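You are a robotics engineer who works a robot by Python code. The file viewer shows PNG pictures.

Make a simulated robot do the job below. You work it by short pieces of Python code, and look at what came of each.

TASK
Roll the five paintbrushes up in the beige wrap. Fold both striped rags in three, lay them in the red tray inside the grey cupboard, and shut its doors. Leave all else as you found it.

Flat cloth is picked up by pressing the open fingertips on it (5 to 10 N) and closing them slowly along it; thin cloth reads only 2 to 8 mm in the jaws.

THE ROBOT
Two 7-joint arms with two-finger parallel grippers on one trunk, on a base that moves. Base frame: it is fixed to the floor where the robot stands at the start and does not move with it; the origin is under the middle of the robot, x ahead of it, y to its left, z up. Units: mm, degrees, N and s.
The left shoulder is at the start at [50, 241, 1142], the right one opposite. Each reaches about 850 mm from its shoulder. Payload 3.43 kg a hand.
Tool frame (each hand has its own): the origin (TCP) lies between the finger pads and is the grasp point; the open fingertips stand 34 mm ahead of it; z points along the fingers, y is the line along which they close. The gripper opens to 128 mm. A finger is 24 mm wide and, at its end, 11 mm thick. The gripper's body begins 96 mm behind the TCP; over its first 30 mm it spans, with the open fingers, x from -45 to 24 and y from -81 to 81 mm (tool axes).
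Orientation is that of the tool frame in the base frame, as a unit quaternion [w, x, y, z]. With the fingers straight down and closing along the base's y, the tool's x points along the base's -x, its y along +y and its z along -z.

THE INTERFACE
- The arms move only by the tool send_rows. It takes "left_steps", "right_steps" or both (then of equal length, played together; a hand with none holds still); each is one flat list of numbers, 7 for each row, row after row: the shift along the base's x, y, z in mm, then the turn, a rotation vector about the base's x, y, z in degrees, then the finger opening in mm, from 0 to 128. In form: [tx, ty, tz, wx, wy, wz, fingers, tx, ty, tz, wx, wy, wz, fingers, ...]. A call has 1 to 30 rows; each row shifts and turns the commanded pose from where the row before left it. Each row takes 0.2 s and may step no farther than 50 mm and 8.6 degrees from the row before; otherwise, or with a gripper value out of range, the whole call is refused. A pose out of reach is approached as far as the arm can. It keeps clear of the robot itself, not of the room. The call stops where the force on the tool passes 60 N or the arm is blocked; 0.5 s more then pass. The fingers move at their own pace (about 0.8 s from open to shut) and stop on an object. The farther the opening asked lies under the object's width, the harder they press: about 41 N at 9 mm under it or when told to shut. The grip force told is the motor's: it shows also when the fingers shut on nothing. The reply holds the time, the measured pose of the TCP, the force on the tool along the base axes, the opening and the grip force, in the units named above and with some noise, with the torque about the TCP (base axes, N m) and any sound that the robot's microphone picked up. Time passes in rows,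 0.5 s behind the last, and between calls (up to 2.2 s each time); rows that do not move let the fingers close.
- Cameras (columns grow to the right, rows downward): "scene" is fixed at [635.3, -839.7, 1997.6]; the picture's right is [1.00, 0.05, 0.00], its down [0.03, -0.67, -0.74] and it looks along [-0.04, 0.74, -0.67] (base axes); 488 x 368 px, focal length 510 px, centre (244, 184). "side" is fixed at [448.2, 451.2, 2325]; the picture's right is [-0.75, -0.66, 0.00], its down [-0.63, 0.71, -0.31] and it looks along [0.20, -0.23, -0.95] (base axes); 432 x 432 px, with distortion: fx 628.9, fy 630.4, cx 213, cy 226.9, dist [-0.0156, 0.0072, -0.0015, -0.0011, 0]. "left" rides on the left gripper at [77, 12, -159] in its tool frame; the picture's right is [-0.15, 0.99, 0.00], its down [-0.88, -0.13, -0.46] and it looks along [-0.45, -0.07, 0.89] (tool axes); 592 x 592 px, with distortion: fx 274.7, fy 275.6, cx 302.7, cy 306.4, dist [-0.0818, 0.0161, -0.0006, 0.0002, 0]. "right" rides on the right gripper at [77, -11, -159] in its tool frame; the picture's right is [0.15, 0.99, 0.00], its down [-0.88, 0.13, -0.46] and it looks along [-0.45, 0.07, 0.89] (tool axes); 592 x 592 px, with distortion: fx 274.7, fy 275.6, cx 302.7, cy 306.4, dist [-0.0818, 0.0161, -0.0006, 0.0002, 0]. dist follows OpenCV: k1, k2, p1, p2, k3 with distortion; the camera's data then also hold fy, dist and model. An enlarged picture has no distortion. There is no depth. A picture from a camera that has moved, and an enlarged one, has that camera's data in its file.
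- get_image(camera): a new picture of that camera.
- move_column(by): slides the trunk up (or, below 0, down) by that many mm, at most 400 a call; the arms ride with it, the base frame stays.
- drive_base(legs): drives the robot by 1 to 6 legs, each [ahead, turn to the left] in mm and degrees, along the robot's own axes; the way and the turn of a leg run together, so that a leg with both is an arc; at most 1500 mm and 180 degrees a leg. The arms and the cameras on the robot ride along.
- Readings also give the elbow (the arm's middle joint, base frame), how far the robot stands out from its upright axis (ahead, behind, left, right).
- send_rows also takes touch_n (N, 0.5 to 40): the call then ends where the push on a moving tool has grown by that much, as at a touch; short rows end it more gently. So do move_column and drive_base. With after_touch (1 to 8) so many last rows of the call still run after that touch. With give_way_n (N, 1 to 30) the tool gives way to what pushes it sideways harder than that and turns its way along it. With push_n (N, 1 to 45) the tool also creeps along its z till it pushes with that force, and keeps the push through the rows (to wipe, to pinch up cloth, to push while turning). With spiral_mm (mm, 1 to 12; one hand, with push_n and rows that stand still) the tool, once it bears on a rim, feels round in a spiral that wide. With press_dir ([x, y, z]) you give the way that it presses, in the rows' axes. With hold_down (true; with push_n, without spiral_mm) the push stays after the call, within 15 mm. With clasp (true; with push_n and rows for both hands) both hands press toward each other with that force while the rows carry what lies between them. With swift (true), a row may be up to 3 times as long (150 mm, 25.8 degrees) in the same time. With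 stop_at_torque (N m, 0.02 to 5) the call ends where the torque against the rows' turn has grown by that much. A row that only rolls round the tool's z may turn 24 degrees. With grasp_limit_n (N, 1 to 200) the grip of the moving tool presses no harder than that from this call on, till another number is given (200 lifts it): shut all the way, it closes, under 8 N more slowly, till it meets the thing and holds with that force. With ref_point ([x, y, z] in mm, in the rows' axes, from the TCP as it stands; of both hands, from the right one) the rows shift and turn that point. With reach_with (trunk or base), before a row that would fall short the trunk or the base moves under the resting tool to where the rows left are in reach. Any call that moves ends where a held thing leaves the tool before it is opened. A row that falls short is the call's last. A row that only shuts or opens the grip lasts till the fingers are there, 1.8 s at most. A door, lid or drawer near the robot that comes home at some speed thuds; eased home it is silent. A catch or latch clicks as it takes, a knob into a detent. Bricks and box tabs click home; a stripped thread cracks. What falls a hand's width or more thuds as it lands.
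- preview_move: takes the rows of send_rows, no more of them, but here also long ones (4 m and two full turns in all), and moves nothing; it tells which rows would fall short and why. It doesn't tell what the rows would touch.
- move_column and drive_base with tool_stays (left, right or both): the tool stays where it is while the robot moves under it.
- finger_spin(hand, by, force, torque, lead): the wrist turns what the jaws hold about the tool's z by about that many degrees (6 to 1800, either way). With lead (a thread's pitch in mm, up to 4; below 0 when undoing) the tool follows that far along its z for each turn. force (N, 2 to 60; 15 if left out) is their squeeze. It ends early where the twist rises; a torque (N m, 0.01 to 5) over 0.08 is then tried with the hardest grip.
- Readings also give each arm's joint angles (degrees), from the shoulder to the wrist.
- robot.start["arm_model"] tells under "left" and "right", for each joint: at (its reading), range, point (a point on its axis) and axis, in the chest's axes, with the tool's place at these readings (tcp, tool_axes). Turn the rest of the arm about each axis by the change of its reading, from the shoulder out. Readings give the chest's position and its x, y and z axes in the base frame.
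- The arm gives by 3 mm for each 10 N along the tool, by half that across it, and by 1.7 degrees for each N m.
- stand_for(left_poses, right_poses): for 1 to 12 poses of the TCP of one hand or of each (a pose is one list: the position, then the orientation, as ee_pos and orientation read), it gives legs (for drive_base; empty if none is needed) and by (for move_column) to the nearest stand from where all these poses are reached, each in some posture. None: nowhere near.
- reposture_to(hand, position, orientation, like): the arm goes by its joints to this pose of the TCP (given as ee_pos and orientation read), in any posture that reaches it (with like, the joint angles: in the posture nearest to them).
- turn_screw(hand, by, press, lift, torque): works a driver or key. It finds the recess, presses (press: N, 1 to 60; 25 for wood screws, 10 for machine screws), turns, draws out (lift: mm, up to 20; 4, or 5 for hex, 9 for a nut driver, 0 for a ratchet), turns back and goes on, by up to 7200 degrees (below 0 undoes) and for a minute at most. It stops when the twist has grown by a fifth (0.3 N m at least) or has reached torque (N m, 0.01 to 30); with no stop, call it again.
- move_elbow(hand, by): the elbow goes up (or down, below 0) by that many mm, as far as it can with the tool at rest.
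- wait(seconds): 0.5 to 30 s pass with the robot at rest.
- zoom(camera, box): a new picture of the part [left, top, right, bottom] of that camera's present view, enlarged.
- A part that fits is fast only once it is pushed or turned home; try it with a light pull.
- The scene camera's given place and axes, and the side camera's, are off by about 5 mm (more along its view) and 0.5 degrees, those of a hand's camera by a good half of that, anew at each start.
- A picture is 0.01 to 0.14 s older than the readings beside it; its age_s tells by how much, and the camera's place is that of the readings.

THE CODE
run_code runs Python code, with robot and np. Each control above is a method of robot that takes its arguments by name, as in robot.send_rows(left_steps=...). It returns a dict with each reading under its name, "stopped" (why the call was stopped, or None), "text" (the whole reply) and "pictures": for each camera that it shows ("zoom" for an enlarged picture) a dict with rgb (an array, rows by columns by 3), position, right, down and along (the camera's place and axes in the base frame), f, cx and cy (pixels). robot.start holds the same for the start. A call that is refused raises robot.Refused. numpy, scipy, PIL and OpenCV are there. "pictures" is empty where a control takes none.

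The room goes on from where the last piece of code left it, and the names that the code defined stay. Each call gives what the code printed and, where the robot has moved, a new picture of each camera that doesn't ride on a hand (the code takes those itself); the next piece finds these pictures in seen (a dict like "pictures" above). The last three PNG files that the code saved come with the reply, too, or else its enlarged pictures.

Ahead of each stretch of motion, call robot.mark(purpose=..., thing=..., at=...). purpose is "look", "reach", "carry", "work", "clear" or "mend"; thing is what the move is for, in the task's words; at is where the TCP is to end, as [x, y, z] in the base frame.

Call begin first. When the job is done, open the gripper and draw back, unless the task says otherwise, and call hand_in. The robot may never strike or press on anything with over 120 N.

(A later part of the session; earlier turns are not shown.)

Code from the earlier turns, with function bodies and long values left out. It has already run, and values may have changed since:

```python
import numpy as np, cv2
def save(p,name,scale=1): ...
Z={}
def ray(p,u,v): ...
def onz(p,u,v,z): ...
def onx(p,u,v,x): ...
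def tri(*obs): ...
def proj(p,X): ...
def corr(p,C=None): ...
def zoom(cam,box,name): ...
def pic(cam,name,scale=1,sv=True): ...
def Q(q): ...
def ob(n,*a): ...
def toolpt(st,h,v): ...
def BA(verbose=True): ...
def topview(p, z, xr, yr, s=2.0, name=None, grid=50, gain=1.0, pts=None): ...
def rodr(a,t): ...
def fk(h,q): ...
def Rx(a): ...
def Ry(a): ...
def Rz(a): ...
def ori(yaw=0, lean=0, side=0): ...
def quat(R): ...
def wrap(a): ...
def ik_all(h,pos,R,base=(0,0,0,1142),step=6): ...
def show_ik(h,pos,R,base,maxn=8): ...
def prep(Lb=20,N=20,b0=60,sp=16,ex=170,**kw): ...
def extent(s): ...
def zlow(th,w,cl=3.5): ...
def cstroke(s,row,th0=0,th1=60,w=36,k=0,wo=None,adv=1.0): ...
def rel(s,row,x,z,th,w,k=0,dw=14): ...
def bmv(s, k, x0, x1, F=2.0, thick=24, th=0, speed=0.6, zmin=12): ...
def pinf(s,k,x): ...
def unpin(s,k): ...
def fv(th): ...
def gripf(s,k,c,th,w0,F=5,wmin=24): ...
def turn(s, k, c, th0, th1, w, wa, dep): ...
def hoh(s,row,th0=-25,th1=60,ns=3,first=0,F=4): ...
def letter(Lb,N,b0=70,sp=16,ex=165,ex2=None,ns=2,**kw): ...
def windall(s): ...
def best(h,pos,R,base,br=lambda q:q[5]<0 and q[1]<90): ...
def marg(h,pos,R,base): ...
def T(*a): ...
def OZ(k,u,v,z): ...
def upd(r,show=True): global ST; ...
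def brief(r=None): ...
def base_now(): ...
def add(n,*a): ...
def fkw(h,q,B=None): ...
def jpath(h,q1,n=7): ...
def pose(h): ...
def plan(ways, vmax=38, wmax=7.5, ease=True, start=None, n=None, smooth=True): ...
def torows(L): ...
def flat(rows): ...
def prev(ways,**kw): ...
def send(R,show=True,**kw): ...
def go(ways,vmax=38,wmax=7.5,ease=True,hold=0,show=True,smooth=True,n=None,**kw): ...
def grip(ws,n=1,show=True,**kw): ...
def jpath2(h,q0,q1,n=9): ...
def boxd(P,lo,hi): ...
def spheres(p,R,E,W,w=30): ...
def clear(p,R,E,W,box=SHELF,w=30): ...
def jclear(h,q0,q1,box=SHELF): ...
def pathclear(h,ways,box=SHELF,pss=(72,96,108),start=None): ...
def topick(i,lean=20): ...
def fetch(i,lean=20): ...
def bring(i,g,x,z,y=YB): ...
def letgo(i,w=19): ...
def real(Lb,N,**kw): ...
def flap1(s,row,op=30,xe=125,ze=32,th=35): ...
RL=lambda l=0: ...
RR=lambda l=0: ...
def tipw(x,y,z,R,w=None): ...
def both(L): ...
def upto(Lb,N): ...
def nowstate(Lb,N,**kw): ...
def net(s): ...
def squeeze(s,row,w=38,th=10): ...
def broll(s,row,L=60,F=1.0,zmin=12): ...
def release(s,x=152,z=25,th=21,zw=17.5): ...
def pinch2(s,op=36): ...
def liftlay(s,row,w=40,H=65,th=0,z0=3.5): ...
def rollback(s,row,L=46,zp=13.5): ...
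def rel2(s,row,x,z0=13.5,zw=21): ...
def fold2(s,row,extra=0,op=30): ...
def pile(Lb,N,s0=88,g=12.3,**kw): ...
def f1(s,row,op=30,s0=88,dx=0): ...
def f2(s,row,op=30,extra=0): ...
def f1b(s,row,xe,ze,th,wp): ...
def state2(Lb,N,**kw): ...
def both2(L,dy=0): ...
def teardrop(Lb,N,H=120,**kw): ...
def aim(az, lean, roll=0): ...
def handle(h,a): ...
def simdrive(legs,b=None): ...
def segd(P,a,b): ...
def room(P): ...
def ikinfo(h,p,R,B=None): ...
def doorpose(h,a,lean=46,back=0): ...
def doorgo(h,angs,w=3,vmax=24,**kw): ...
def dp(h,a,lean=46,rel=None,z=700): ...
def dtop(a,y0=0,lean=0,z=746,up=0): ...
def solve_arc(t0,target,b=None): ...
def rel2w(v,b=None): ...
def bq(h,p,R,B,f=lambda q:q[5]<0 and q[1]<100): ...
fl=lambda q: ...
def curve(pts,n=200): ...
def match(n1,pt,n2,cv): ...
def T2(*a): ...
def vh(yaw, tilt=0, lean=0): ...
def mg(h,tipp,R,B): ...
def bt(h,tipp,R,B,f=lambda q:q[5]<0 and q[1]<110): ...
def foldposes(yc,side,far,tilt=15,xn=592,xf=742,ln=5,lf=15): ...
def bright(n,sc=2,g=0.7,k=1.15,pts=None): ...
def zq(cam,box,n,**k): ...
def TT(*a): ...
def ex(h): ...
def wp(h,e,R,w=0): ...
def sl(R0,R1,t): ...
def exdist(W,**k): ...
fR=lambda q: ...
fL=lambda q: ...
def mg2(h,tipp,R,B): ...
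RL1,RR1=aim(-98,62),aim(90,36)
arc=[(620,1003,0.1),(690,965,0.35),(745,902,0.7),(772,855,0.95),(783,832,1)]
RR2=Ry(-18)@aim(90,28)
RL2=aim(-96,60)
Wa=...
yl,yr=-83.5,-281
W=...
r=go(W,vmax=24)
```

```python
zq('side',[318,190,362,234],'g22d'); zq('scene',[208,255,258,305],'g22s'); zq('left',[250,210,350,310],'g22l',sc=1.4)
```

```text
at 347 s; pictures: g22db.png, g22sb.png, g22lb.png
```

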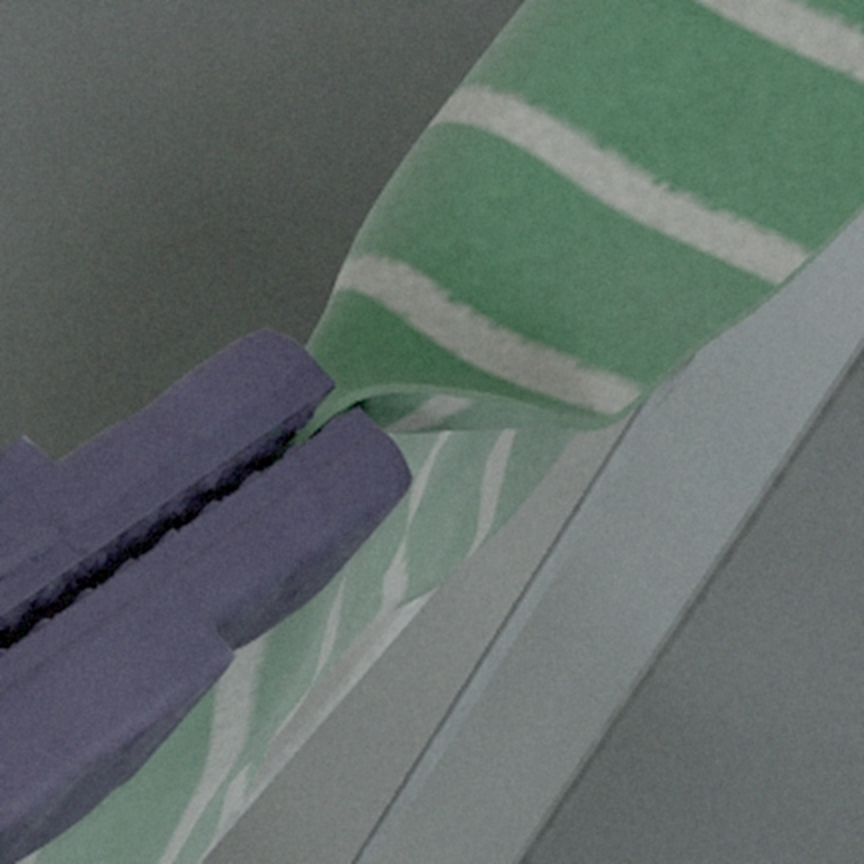

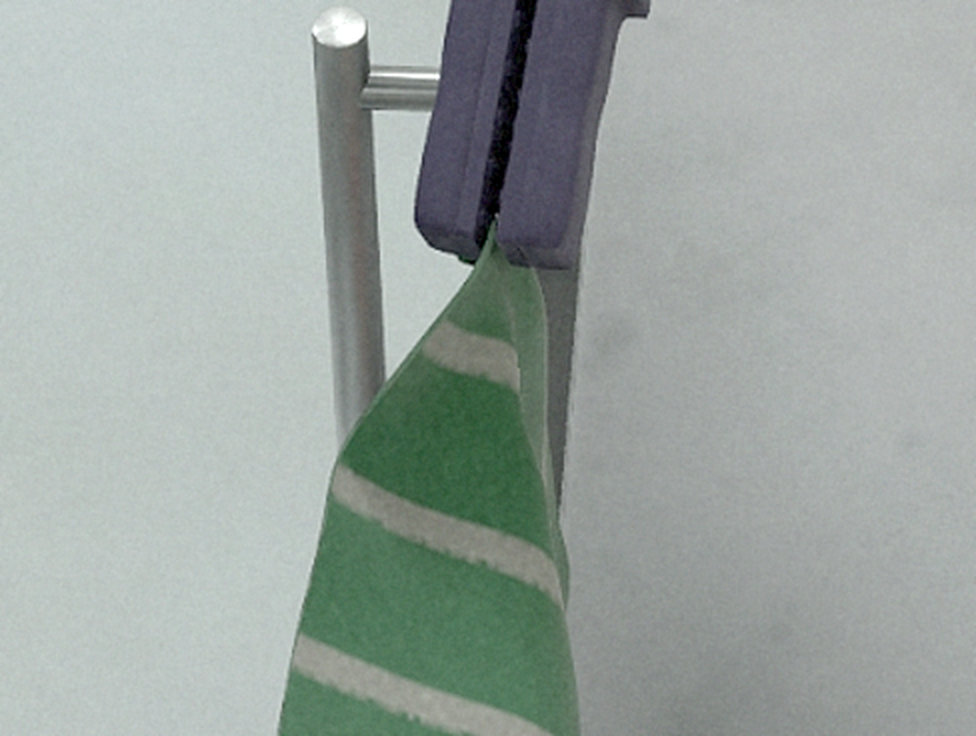

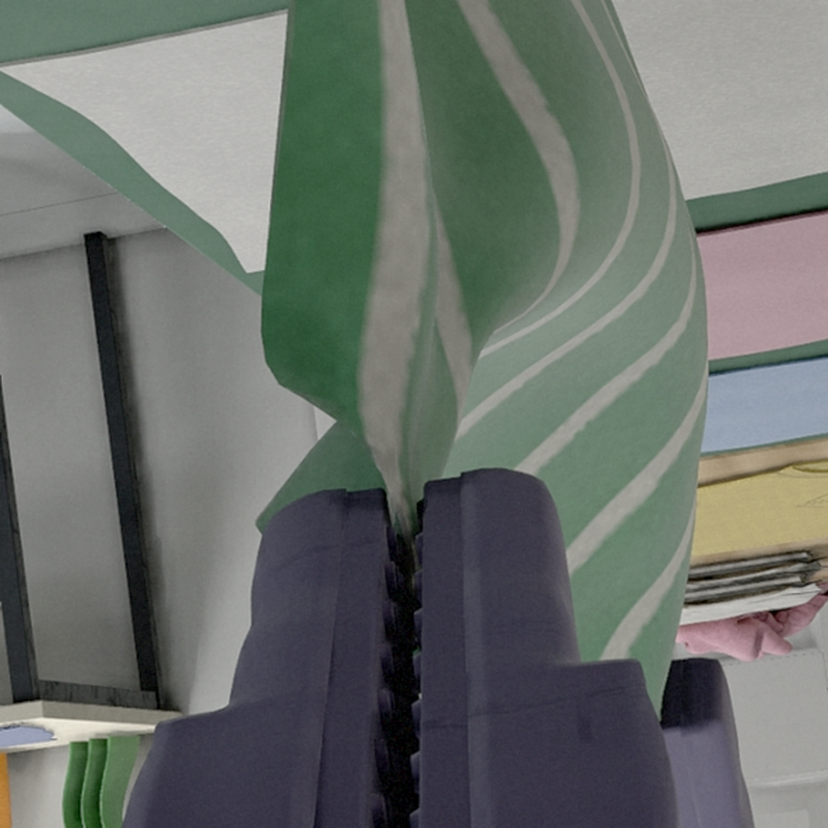

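```python
s3=TT(('g22s',337,480,2),('g22d',628,402,2)); s4=TT(('g22s',297,652,2),('g22d',795,270,2)); print(s3,s4)
e0=TT(('g22s',493,222,2),('g22d',298,443,2)); print('exit',e0,ex('left'),ex('right'))
print(np.linalg.norm(s3[0]-e0[0]))
print([np.round(OZ('g21d',u/2,v/2,z),1) for (u,v),z in [((330,665),s3[0][2]),((388,620),s4[0][2]),((440,560),s4[0][2]),((487,492),s4[0][2]),((527,415),s4[0][2]+3),((560,333),s4[0][2]+8),((592,267),1012)]])
```

```text
(array([ 531.7, -114.7,  986.6]), [0.4, 0.4]) (array([ 527.6, -143.6,  979.8]), [0.4, 0.4])
exit (array([ 555.2,  -76.9, 1007.4]), [0.1, 0.1]) [ 553.3  -83.6 1011.6] [ 552.7 -280.5 1011.6]
49.12972623575261
[array([ 532. , -114.8,  986.6]), array([ 527.5, -144.1,  979.8]), array([ 527.6, -173.8,  979.8]), array([ 530.7, -205.1,  979.8]), array([ 537.6, -236.3,  982.8]), array([ 547.4, -266.5,  987.8]), array([ 552.2, -281.1, 1012. ])]
at 347 s; pictures: none, as the robot has not moved
```

```python
yl,yr=-61.5,-281
RL1b=aim(-97,66); RR1b=aim(90,42)
arc=[(562,1016,0),(620,1005,0.1),(690,967,0.35),(743,903,0.7),(770,852,1)]
RR2=Ry(-16)@aim(90,32); RL2=aim(-96,62)
Wa={'left':[wp('left',(x,yl,z),sl(RL1b,RL2,t)) for x,z,t in arc],'right':[wp('right',(x,yr,z),sl(RR1b,RR2,t)) for x,z,t in arc]}
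prev(Wa); print(exdist(Wa,vmax=24))
robot.mark(purpose='carry',thing='green striped rag',at=[770,-300,875])
r=go(Wa,vmax=24,hold=1); print(r['stopped'])
pic('side','g23d',1,sv=False); zq('side',[225,105,385,265],'g23z'); zq('scene',[200,250,380,368],'g23s')
```

```text
preview 10 rows: every row is in reach
[197.0, 212.0, 220.0, 220.0, 220.0, 220.0, 220.0, 220.0, 220.0, 220.0, 220.0, 220.0, 220.0, 220.0, 220.0]
left [772.5, -26.9, 857.1] F [-1.9, -1.6, -0.7] w 2.0 g 40.7 q [55, 54, -78, 69, 148, -55, -100] E [556.0, 321.0, 1086.0]
right [764.0, -306.9, 871.1] F [0.2, 2.0, 0.1] w 1.7 g 41.1 q [87, 14, -118, 46, -33, 53, 76] E [431.0, -462.0, 1171.0]
base [191.2, -58.9, -19.2] chest [194.7, -62.1, 1195.7] t 350.5
None
at 351 s; pictures: scene, side, g23zb.png, g23sb.png
```

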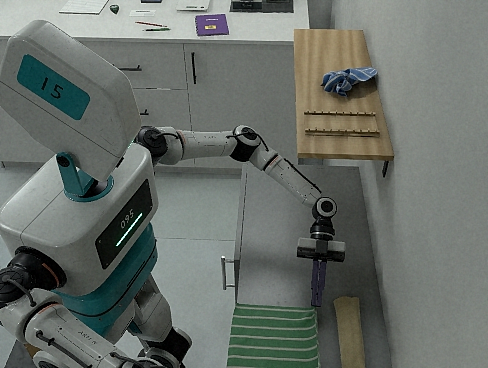

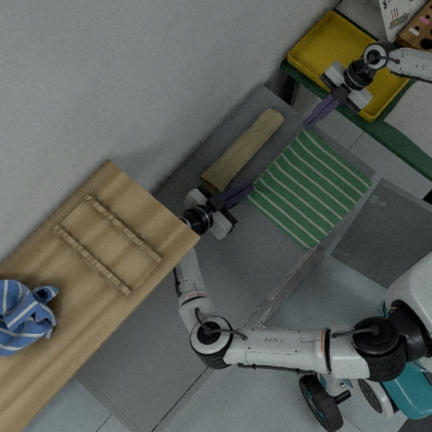

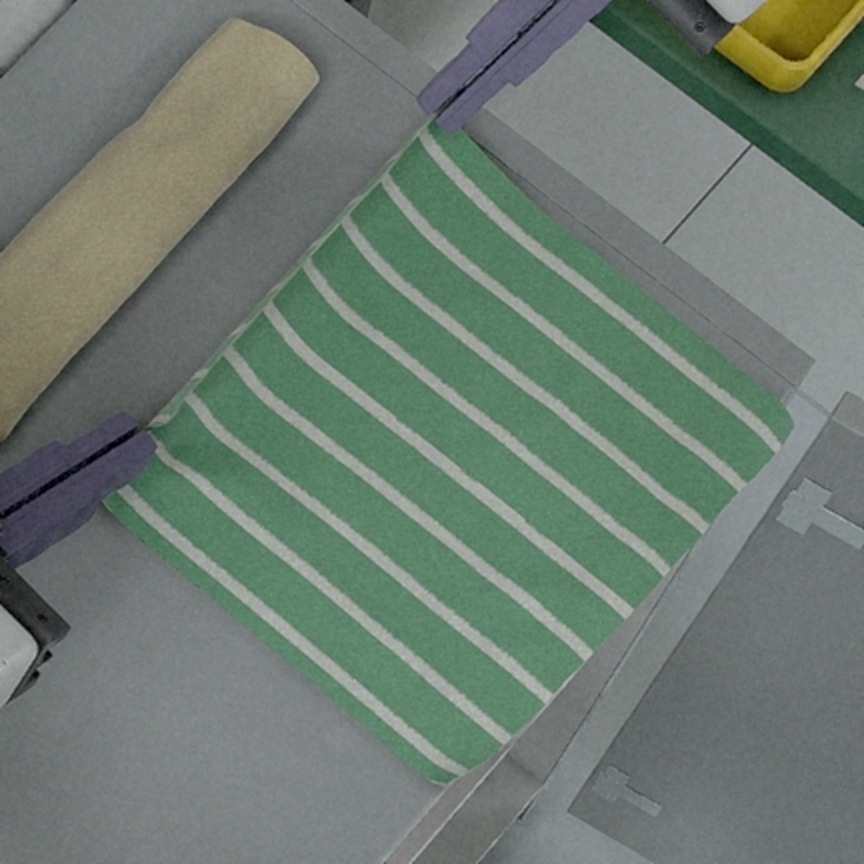

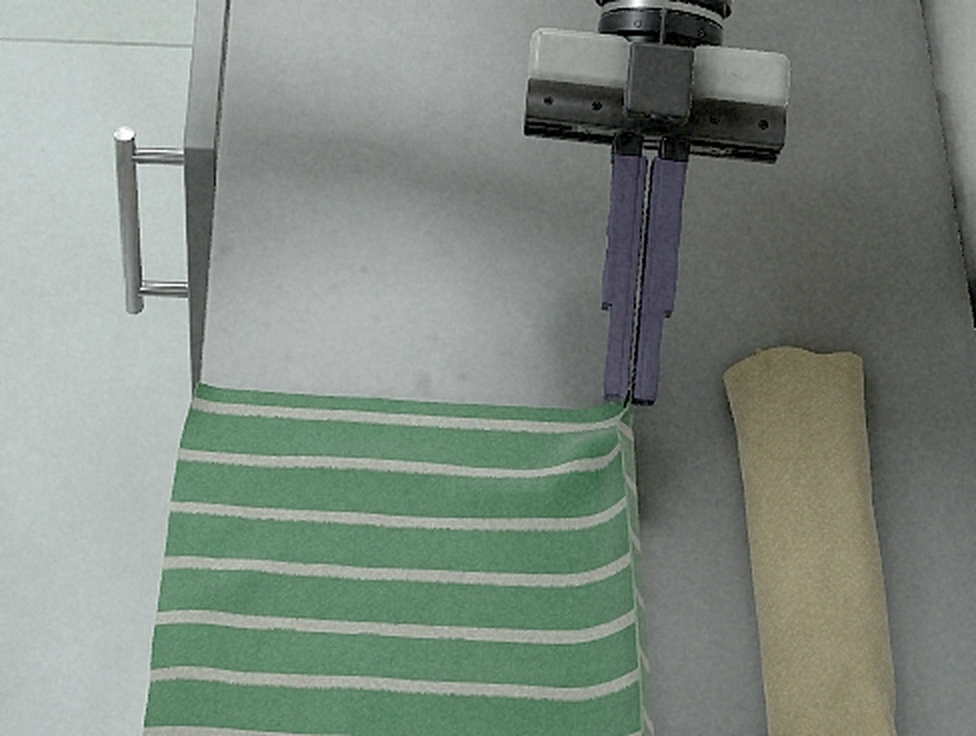

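```python
pic('right','g24r',1.5); pic('left','g24l',1.5)
topview(corr(Z['g23d']),802,(480,900),(-340,40),s=2.2,name='g24top',grid=20,gain=1.4)
```

```text
at 351 s; pictures: g24r.png, g24l.png, g24top.png
```

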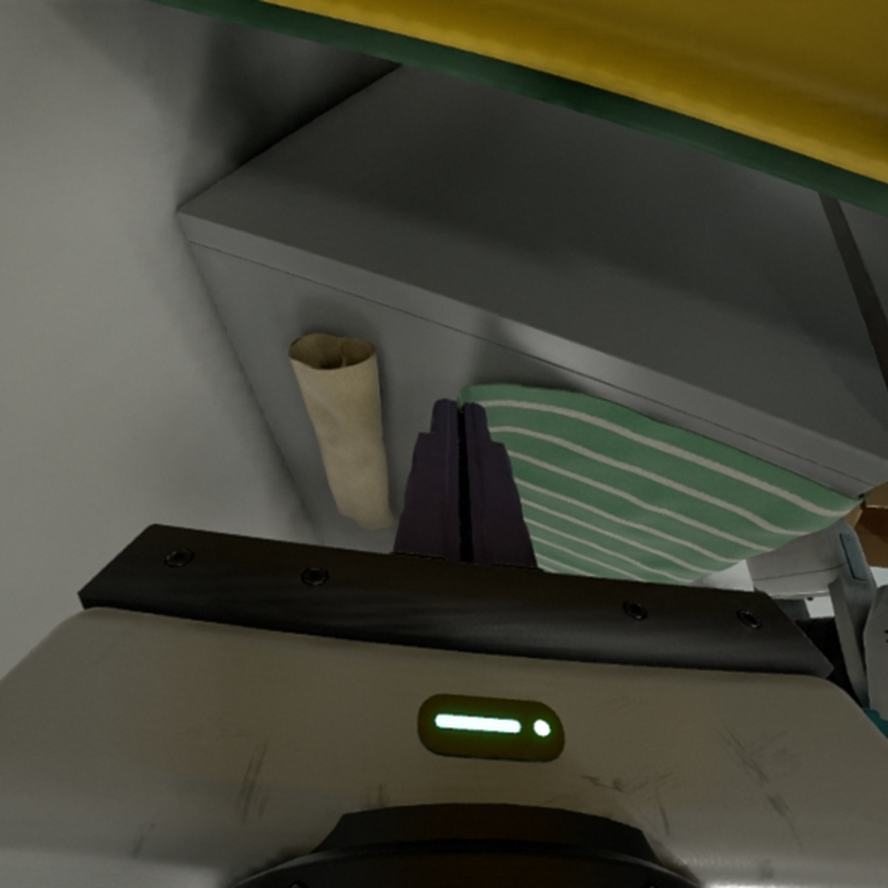

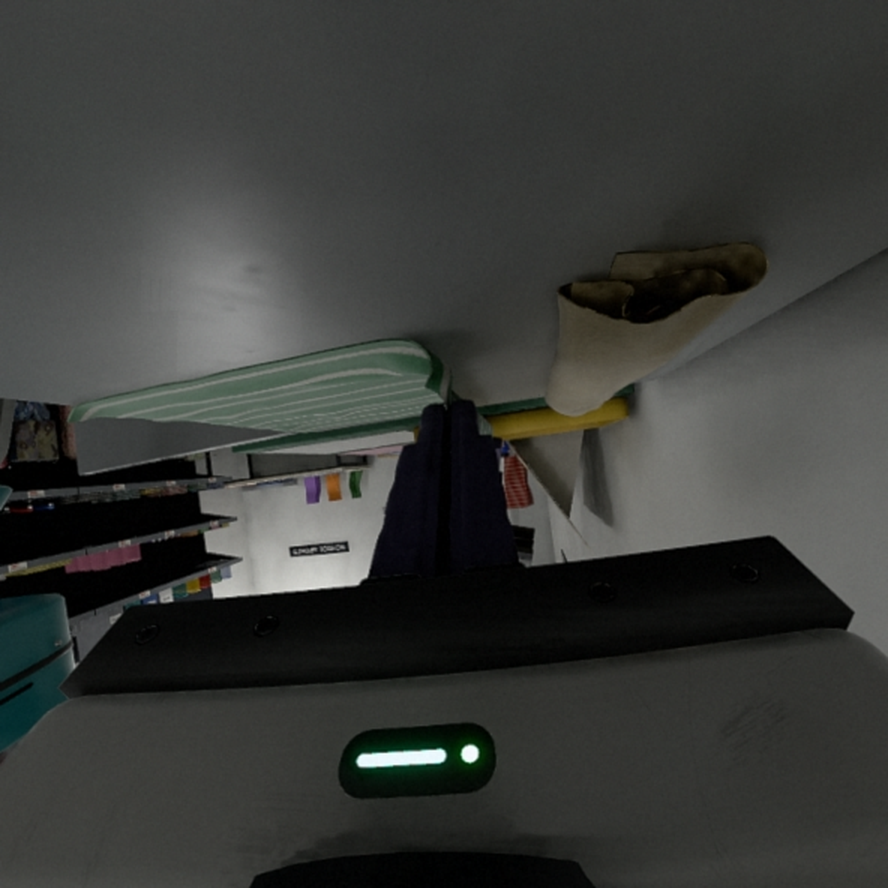

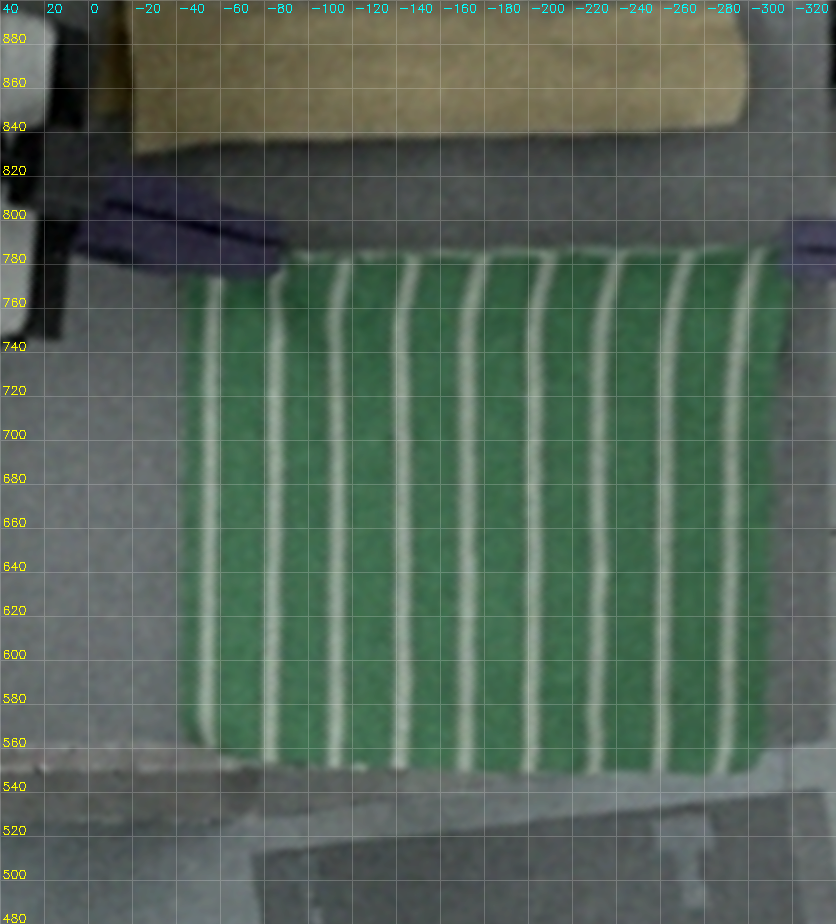

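```python
zq('side',[290,205,350,265],'g25d'); zq('left',[20,235,100,315],'g25l',sc=1.3,g=0.5); zq('right',[510,290,590,370],'g25r',sc=1.3,g=0.5)
```

```text
at 351 s; pictures: g25db.png, g25lb.png, g25rb.png
```

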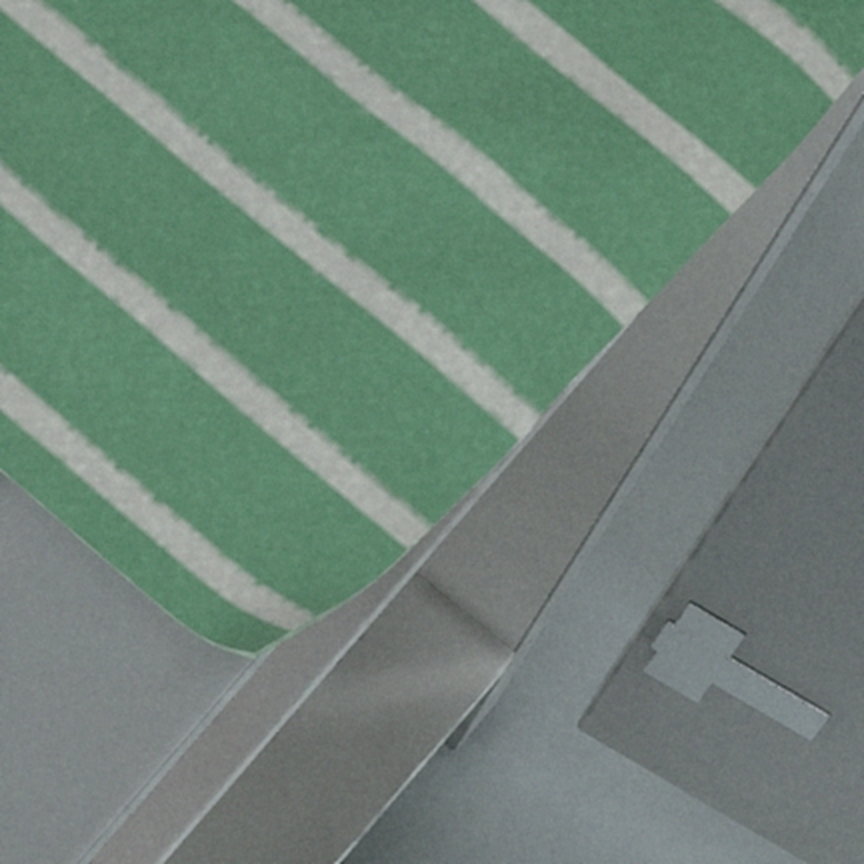

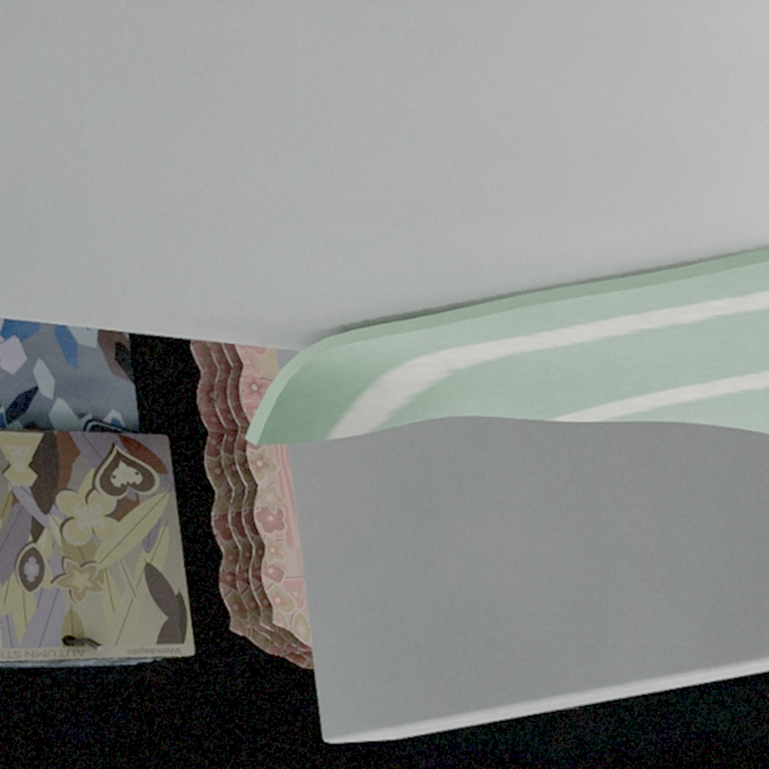

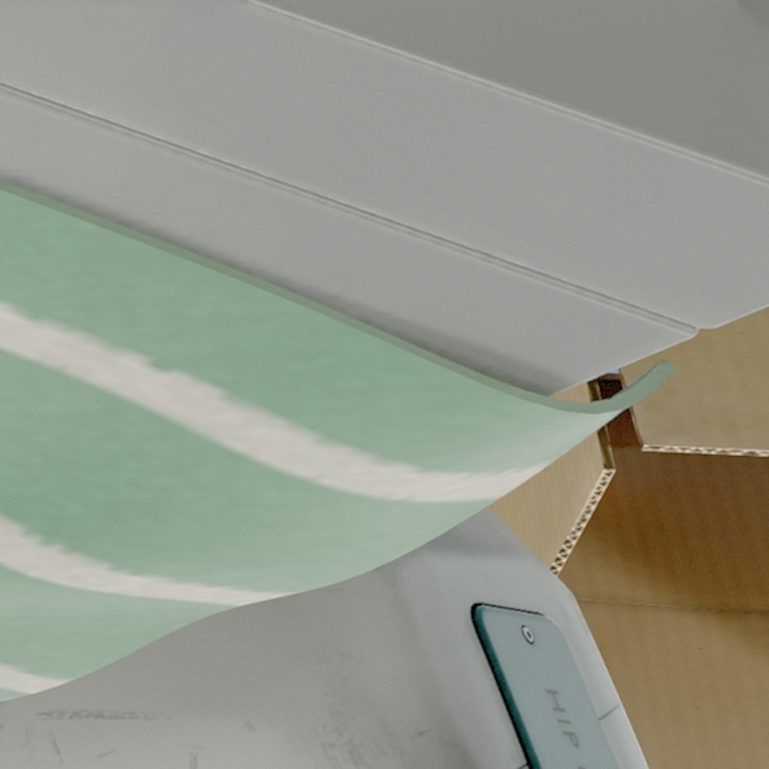

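```python
yl,yr=-61,-281
back=[(705,925,0.65),(635,992,0.25),(572,1014,0)]
Wb={'left':[wp('left',(x,yl,z),sl(RL1b,RL2,t)) for x,z,t in back],'right':[wp('right',(x,yr,z),sl(RR1b,RR2,t)) for x,z,t in back]}
prev(Wb)
robot.mark(purpose='mend',thing='green striped rag',at=[572,-310,1030])
r=go(Wb,vmax=32); print(r['stopped'])
zq('right',[230,80,430,280],'g26r',sc=1.3,g=0.55); zq('left',[180,0,420,240],'g26l',sc=1.3,g=0.55)
```

```text
preview 8 rows: every row is in reach
left [577.5, -25.1, 1017.4] F [-2.0, -2.7, 0.5] w 2.0 g 41.2 q [53, 89, -70, 129, 145, -36, -79] E [446.0, 434.0, 1186.0]
right [573.2, -312.1, 1029.9] F [1.3, 2.7, -1.5] w 1.7 g 41.2 q [114, 44, -123, 95, -30, 62, 97] E [301.0, -571.0, 1283.0]
base [191.3, -58.9, -19.2] chest [194.8, -62.0, 1196.8] t 353.0
None
at 354 s; pictures: scene, side, g26rb.png, g26lb.png
```

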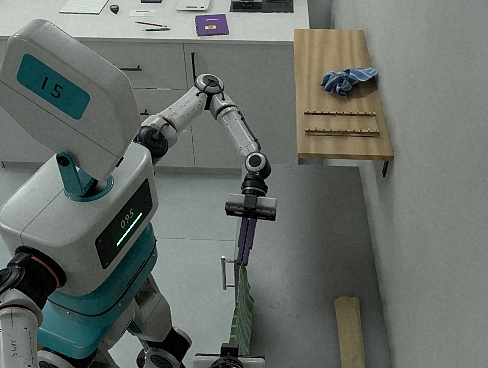

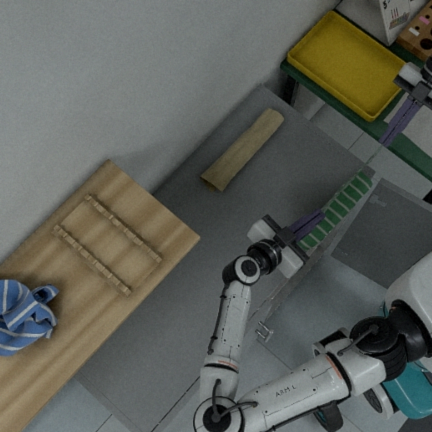

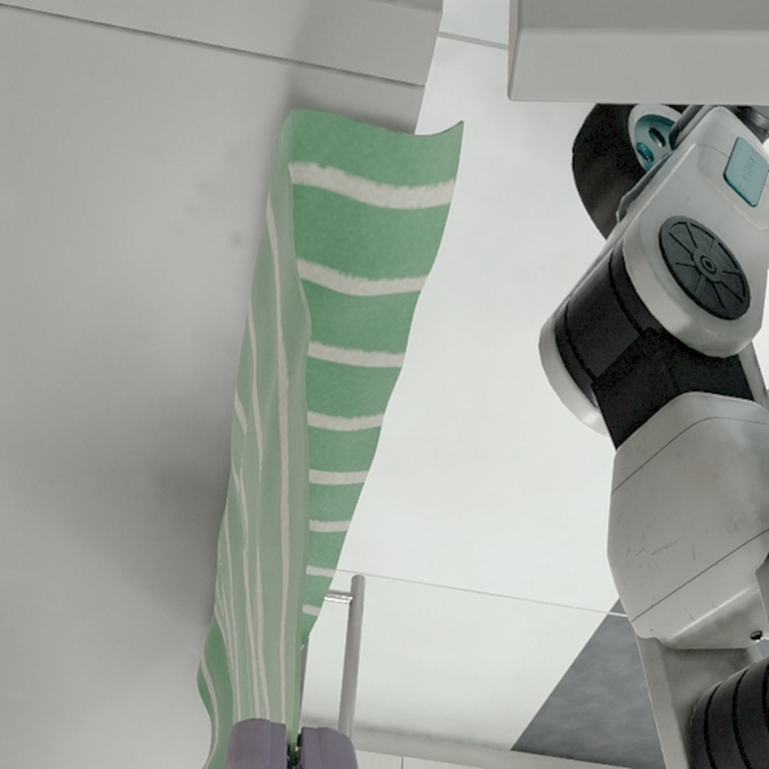

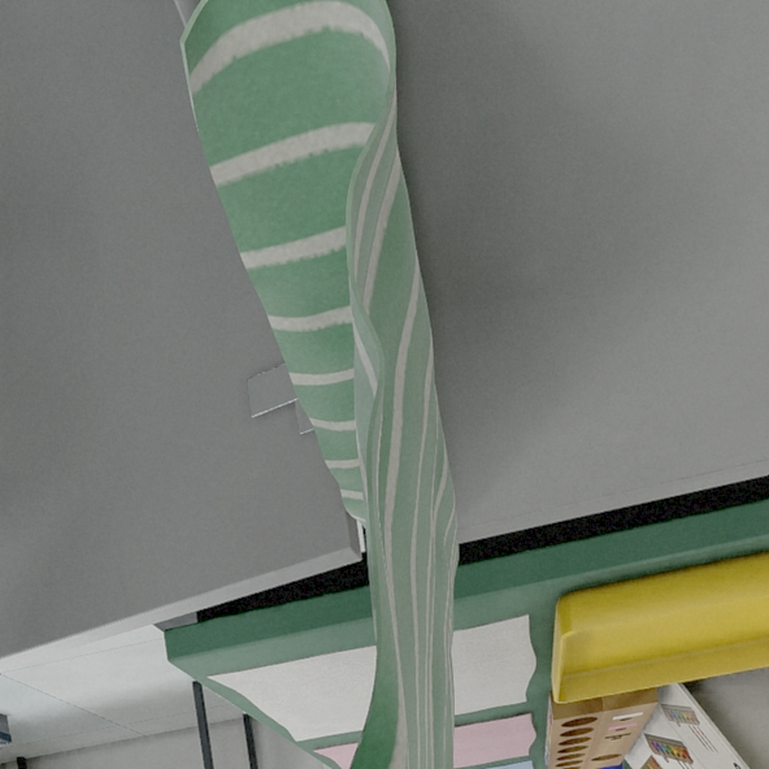

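```python
pts=[(545,1050),(532,1056),(540,1034)]
Wb={'left':[wp('left',(x,yl,z),RL1b) for x,z in pts],'right':[wp('right',(x,yr,z),RR1b) for x,z in pts]}
prev(Wb)
r=go(Wb,vmax=20); print(r['stopped'])
zq('right',[230,80,430,280],'g27r',sc=1.3,g=0.55); zq('left',[180,0,420,240],'g27l',sc=1.3,g=0.55); zq('side',[290,150,400,260],'g27d')
```

```text
preview 4 rows: every row is in reach
left [544.7, -25.2, 1037.0] F [-2.3, -1.7, -0.1] w 2.0 g 41.1 q [53, 94, -70, 137, 145, -33, -76] E [425.0, 442.0, 1203.0]
right [540.7, -311.5, 1050.0] F [-0.2, 1.2, 0.5] w 1.7 g 41.0 q [119, 50, -123, 103, -31, 62, 101] E [270.0, -583.0, 1290.0]
base [191.2, -58.9, -19.2] chest [194.6, -62.1, 1196.9] t 355.4
None
at 357 s; pictures: scene, side, g27rb.png, g27lb.png, g27db.png
```

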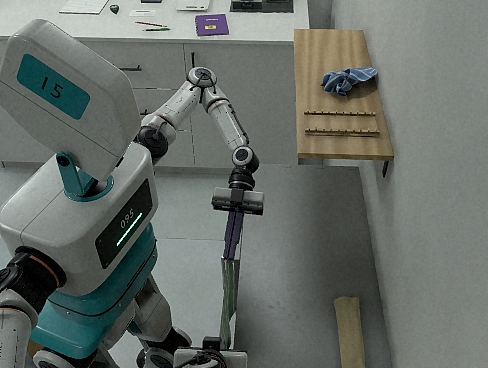

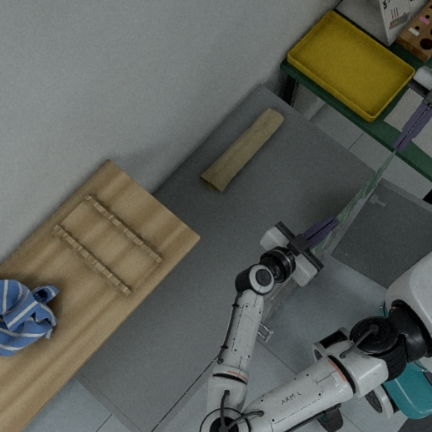

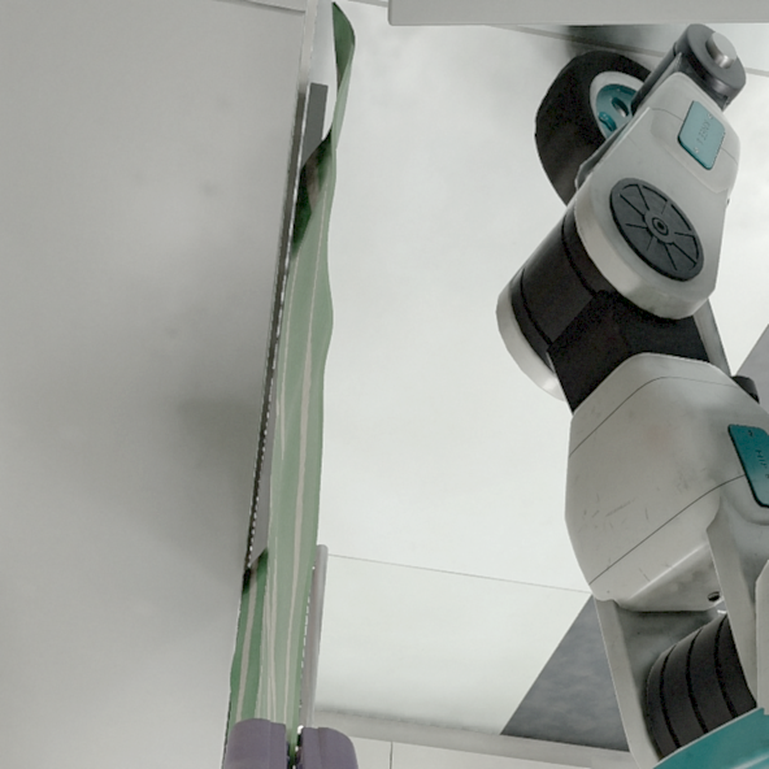

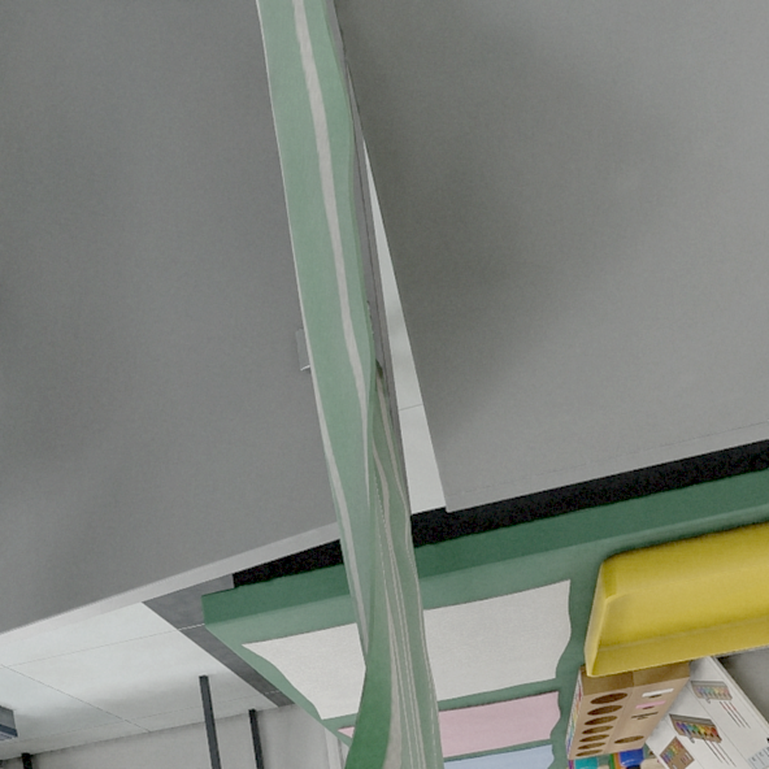

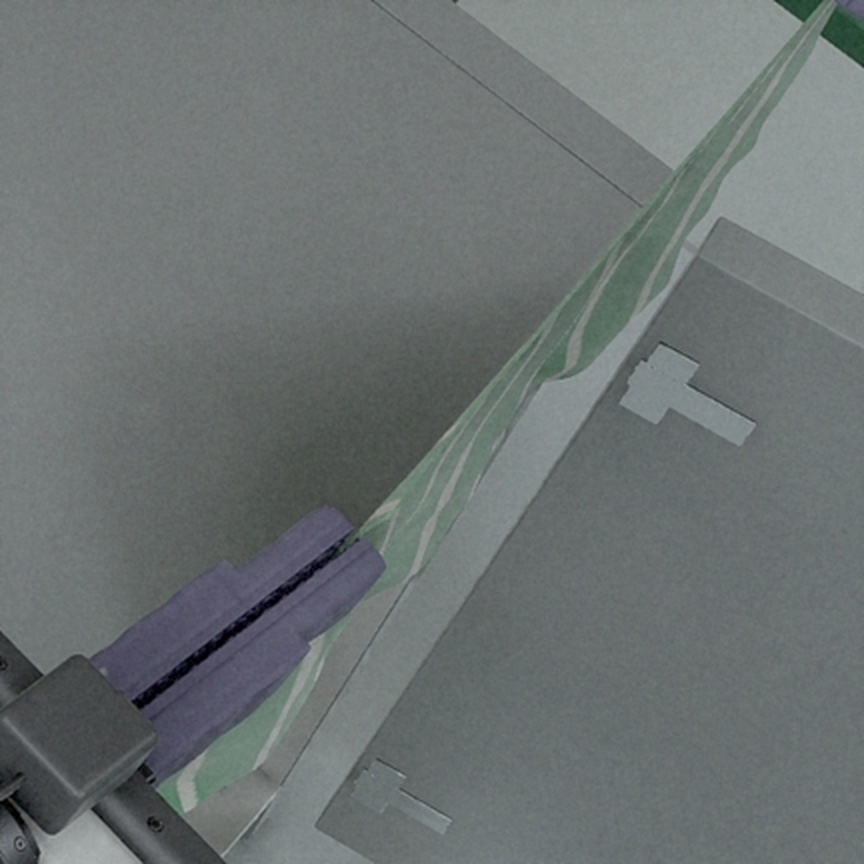

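```python
arc=[(580,1022,0.05),(622,998,0.2),(668,952,0.45),(712,902,0.7),(752,853,0.92),(776,830,1)]
RL2=Ry(18)@aim(-90,60); RR2=Ry(-15)@aim(90,30)
Wa={'left':[wp('left',(x,yl,z),sl(RL1b,RL2,t)) for x,z,t in arc],'right':[wp('right',(x,yr,z-3*t),sl(RR1b,RR2,t)) for x,z,t in arc]}
prev(Wa)
robot.mark(purpose='carry',thing='green striped rag',at=[770,-300,850])
r=go(Wa,vmax=26,hold=1); print(r['stopped'])
pic('side','g28d',1,sv=False); topview(corr(Z['g28d']),802,(480,900),(-340,40),s=2.2,name='g28top',grid=20,gain=1.4)
zq('scene',[200,250,380,368],'g28s'); zq('right',[280,220,592,420],'g28r',sc=1.5,g=0.5)
```

```text
preview 10 rows: every row is in reach
left [777.2, -27.4, 835.6] F [-1.5, -2.6, 0.9] w 2.0 g 40.5 q [53, 48, -74, 58, 144, -64, -82] E [564.0, 294.0, 1068.0]
right [769.0, -305.6, 847.7] F [-0.3, 3.3, 0.5] w 1.7 g 41.4 q [84, 11, -118, 41, -35, 54, 76] E [438.0, -445.0, 1157.0]
base [191.2, -58.9, -19.2] chest [194.8, -62.2, 1196.7] t 360.1
None
at 361 s; pictures: scene, side, g28top.png, g28sb.png, g28rb.png
```

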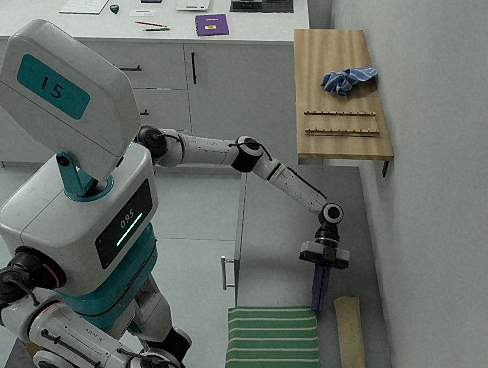

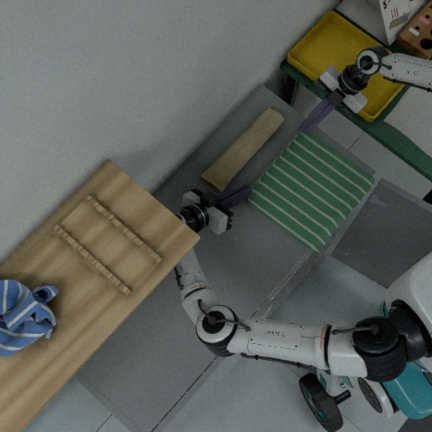

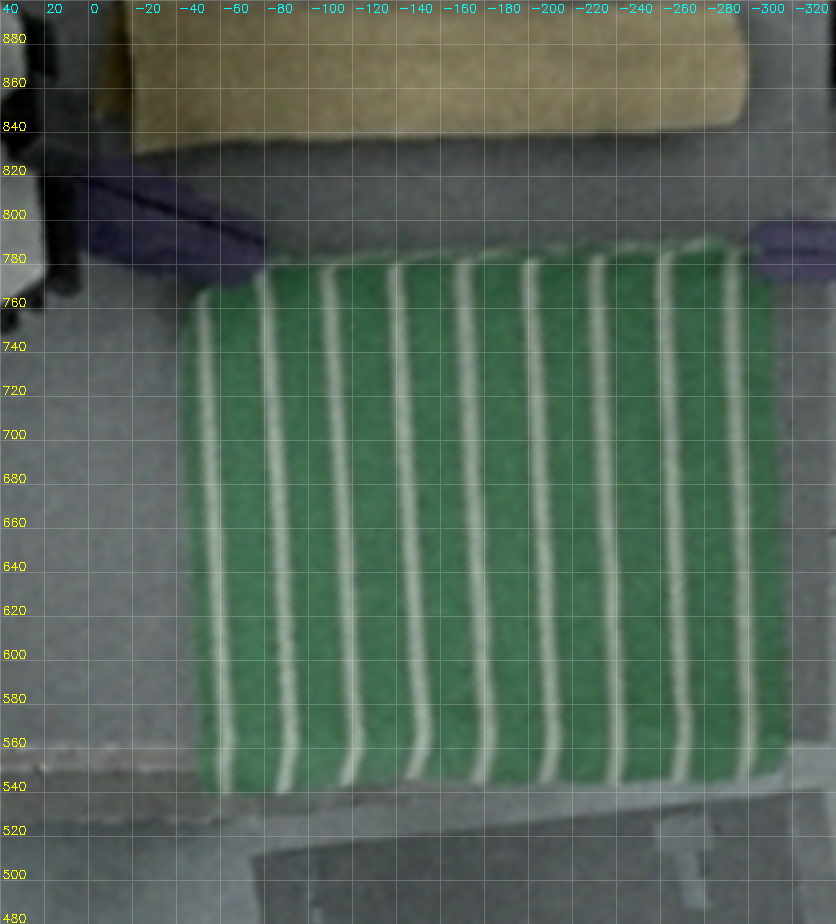

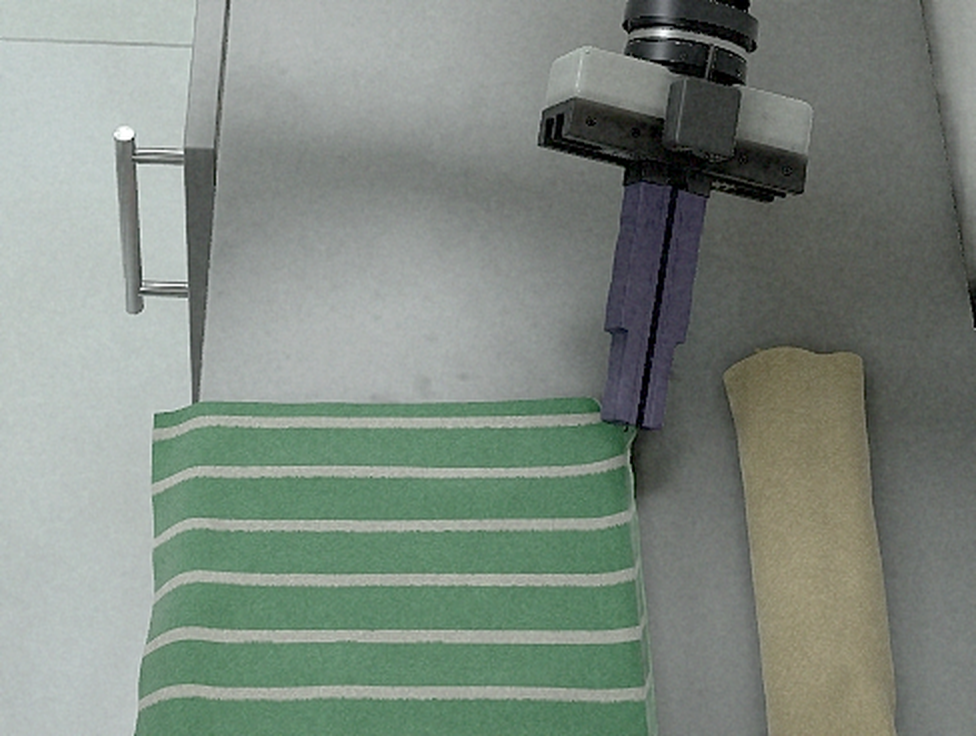

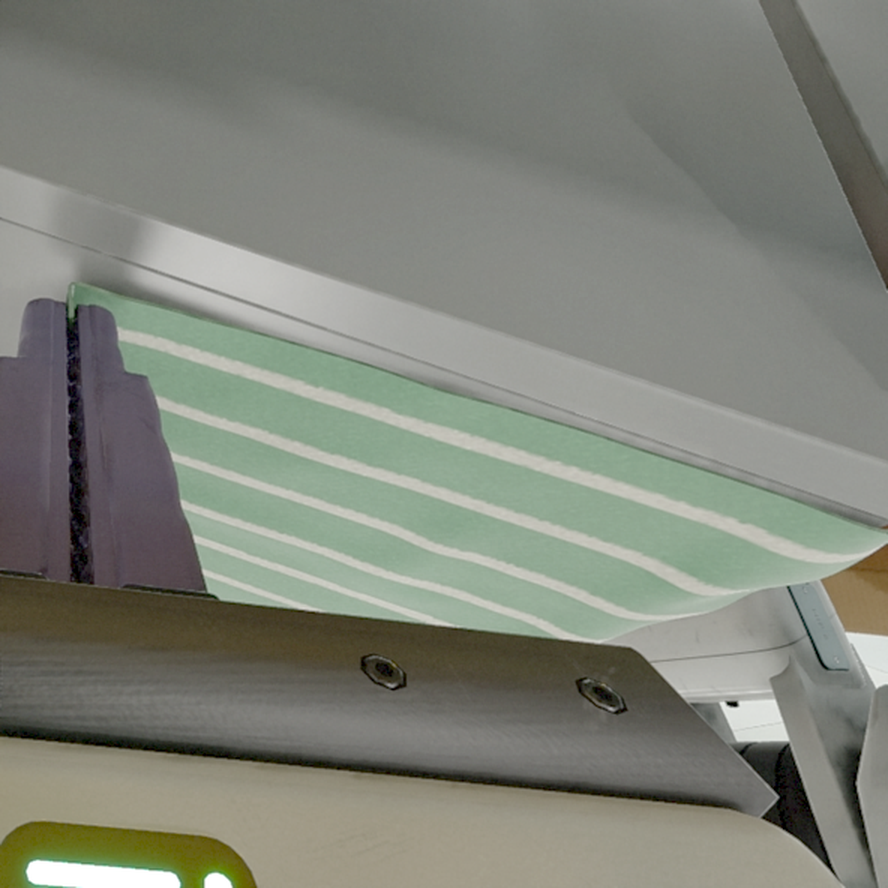

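```python
def tw(tipp,R,w,xo=0):
    return (np.array(tipp,float)-34*R[:,2]-xo*R[:,0],R,w)
def rel_wp():
    pl,Rl=pose('left'); pr_,Rr=pose('right')
    return {'left':[(pl+[12,0,-3],Rl,16),(pl+[18,30,40],Rl,24)],'right':[(pr_+[12,0,-4],Rr,16),(pr_+[14,-18,45],Rr,24)]}
def foldway(ye,yf,far,xn=598,xf=748,ln=5,lf=15,tilt=15,w=36):
    s=np.sign(ye-yf); near='left' if far=='right' else 'right'; yawf=-179.9 if far=='left' else 179.9
    W={far:[],near:[]}
    for y,z,t in [(ye,860,0),(ye,803,0),(ye-s*40,865,-s*tilt*0.3),((ye+yf)/2-s*10,880,-s*tilt*0.6),(yf,825,-s*tilt)]:
        W[far].append(tw((xf,y,z),vh(yawf,t,lf),w)); W[near].append(tw((xn,y,z),vh(0,t,ln),w))
    return W
for far in ('right','left'):
  for ye,yf in [(-64,-215),(-296,-145)]:
    W0=rel_wp(); Wf=foldway(ye,yf,far)
    if far=='right': mid={'left':[tw((660,20,900),vh(-45,25,5),36)],'right':[tw((760,-260,900),vh(135,-10,15),36)]}
    else: mid={'left':[tw((760,-50,900),vh(-135,25,15),36)],'right':[tw((640,-320,900),vh(45,-10,10),36)]}
    print(far,ye); prev({h:W0[h]+mid[h]+Wf[h] for h in W0})
```

```text
right -64
preview 23 rows: right hand would fall short: row 15, 16, 17 (row 15: the arm would meet the robot's body; short by 8.0 mm and 3.0 degrees; another posture of the arm reaches the last pose; with reach_with the robot looks for a place from which the rows are in reach)
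right -296
preview 29 rows: right hand would fall short: row 21, 29 (row 21: the arm would meet the other arm; short by 20.0 mm and 1.0 degrees; the last pose is in reach with the trunk moved by -50.0 mm; with reach_with the robot looks for a place from which the rows are in reach)
left -64
preview 29 rows: right hand would fall short: row 15, 16, 17, 18, 19, 20, 21, 22 (row 15: joint 3, 7 at its end (1 is at the shoulder); short by 22.0 mm and 4.0 degrees; another posture of the arm reaches the last pose; with reach_with the robot looks for a place from which the rows are in reach)
left -296
preview 28 rows: right hand would fall short: row 15, 16, 17, 18, 19, 20, 21, 23, 24, 25, 26, 27, 28 (row 15: joint 3, 7 at its end (1 is at the shoulder); short by 9.0 mm and 6.0 degrees; another posture of the arm reaches the last pose; with reach_with the robot looks for a place from which the rows are in reach)
at 361 s; pictures: scene, side
```

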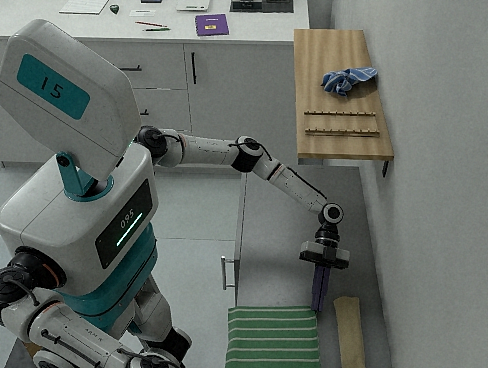

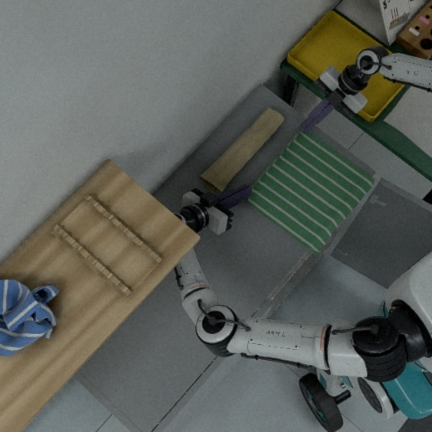

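```python
pl,Rl=pose('left'); pr_,Rr=pose('right')
robot.mark(purpose='clear',thing='green striped rag',at=[785,-325,890])
rows={'left':[[6,0,-2,0,0,0,0],[5,0,-1,0,0,0,0],[2,0,0,0,0,0,18],[1,0,0,0,0,0,18],[2,14,10,0,0,0,18],[0,24,26,0,0,0,24],[-4,12,20,0,0,0,30]],
      'right':[[6,0,-2,0,0,0,0],[5,0,-2,0,0,0,0],[2,0,0,0,0,0,18],[1,0,0,0,0,0,18],[2,-10,12,0,0,0,18],[-2,-12,26,0,0,0,24],[-6,0,20,0,0,0,30]]}
r=send(rows); print(r['stopped'])
pic('side','g29d',1,sv=False); topview(corr(Z['g29d']),802,(480,900),(-340,40),s=2.2,name='g29top',grid=20,gain=1.4)
zq('scene',[200,250,380,368],'g29s'); zq('side',[230,110,390,270],'g29z')
```

```text
left [788.6, 25.6, 889.3] F [-0.9, 2.3, -0.5] w 29.9 g 0.1 q [56, 55, -71, 61, 143, -70, -79] E [556.0, 326.0, 1096.0]
right [777.6, -330.7, 902.8] F [0.9, -0.4, -2.2] w 29.6 g 0.1 q [90, 12, -118, 40, -35, 60, 77] E [436.0, -454.0, 1185.0]
base [191.2, -58.9, -19.2] chest [194.9, -62.1, 1196.6] t 362.5
None
at 362 s; pictures: scene, side, g29top.png, g29sb.png, g29zb.png
```

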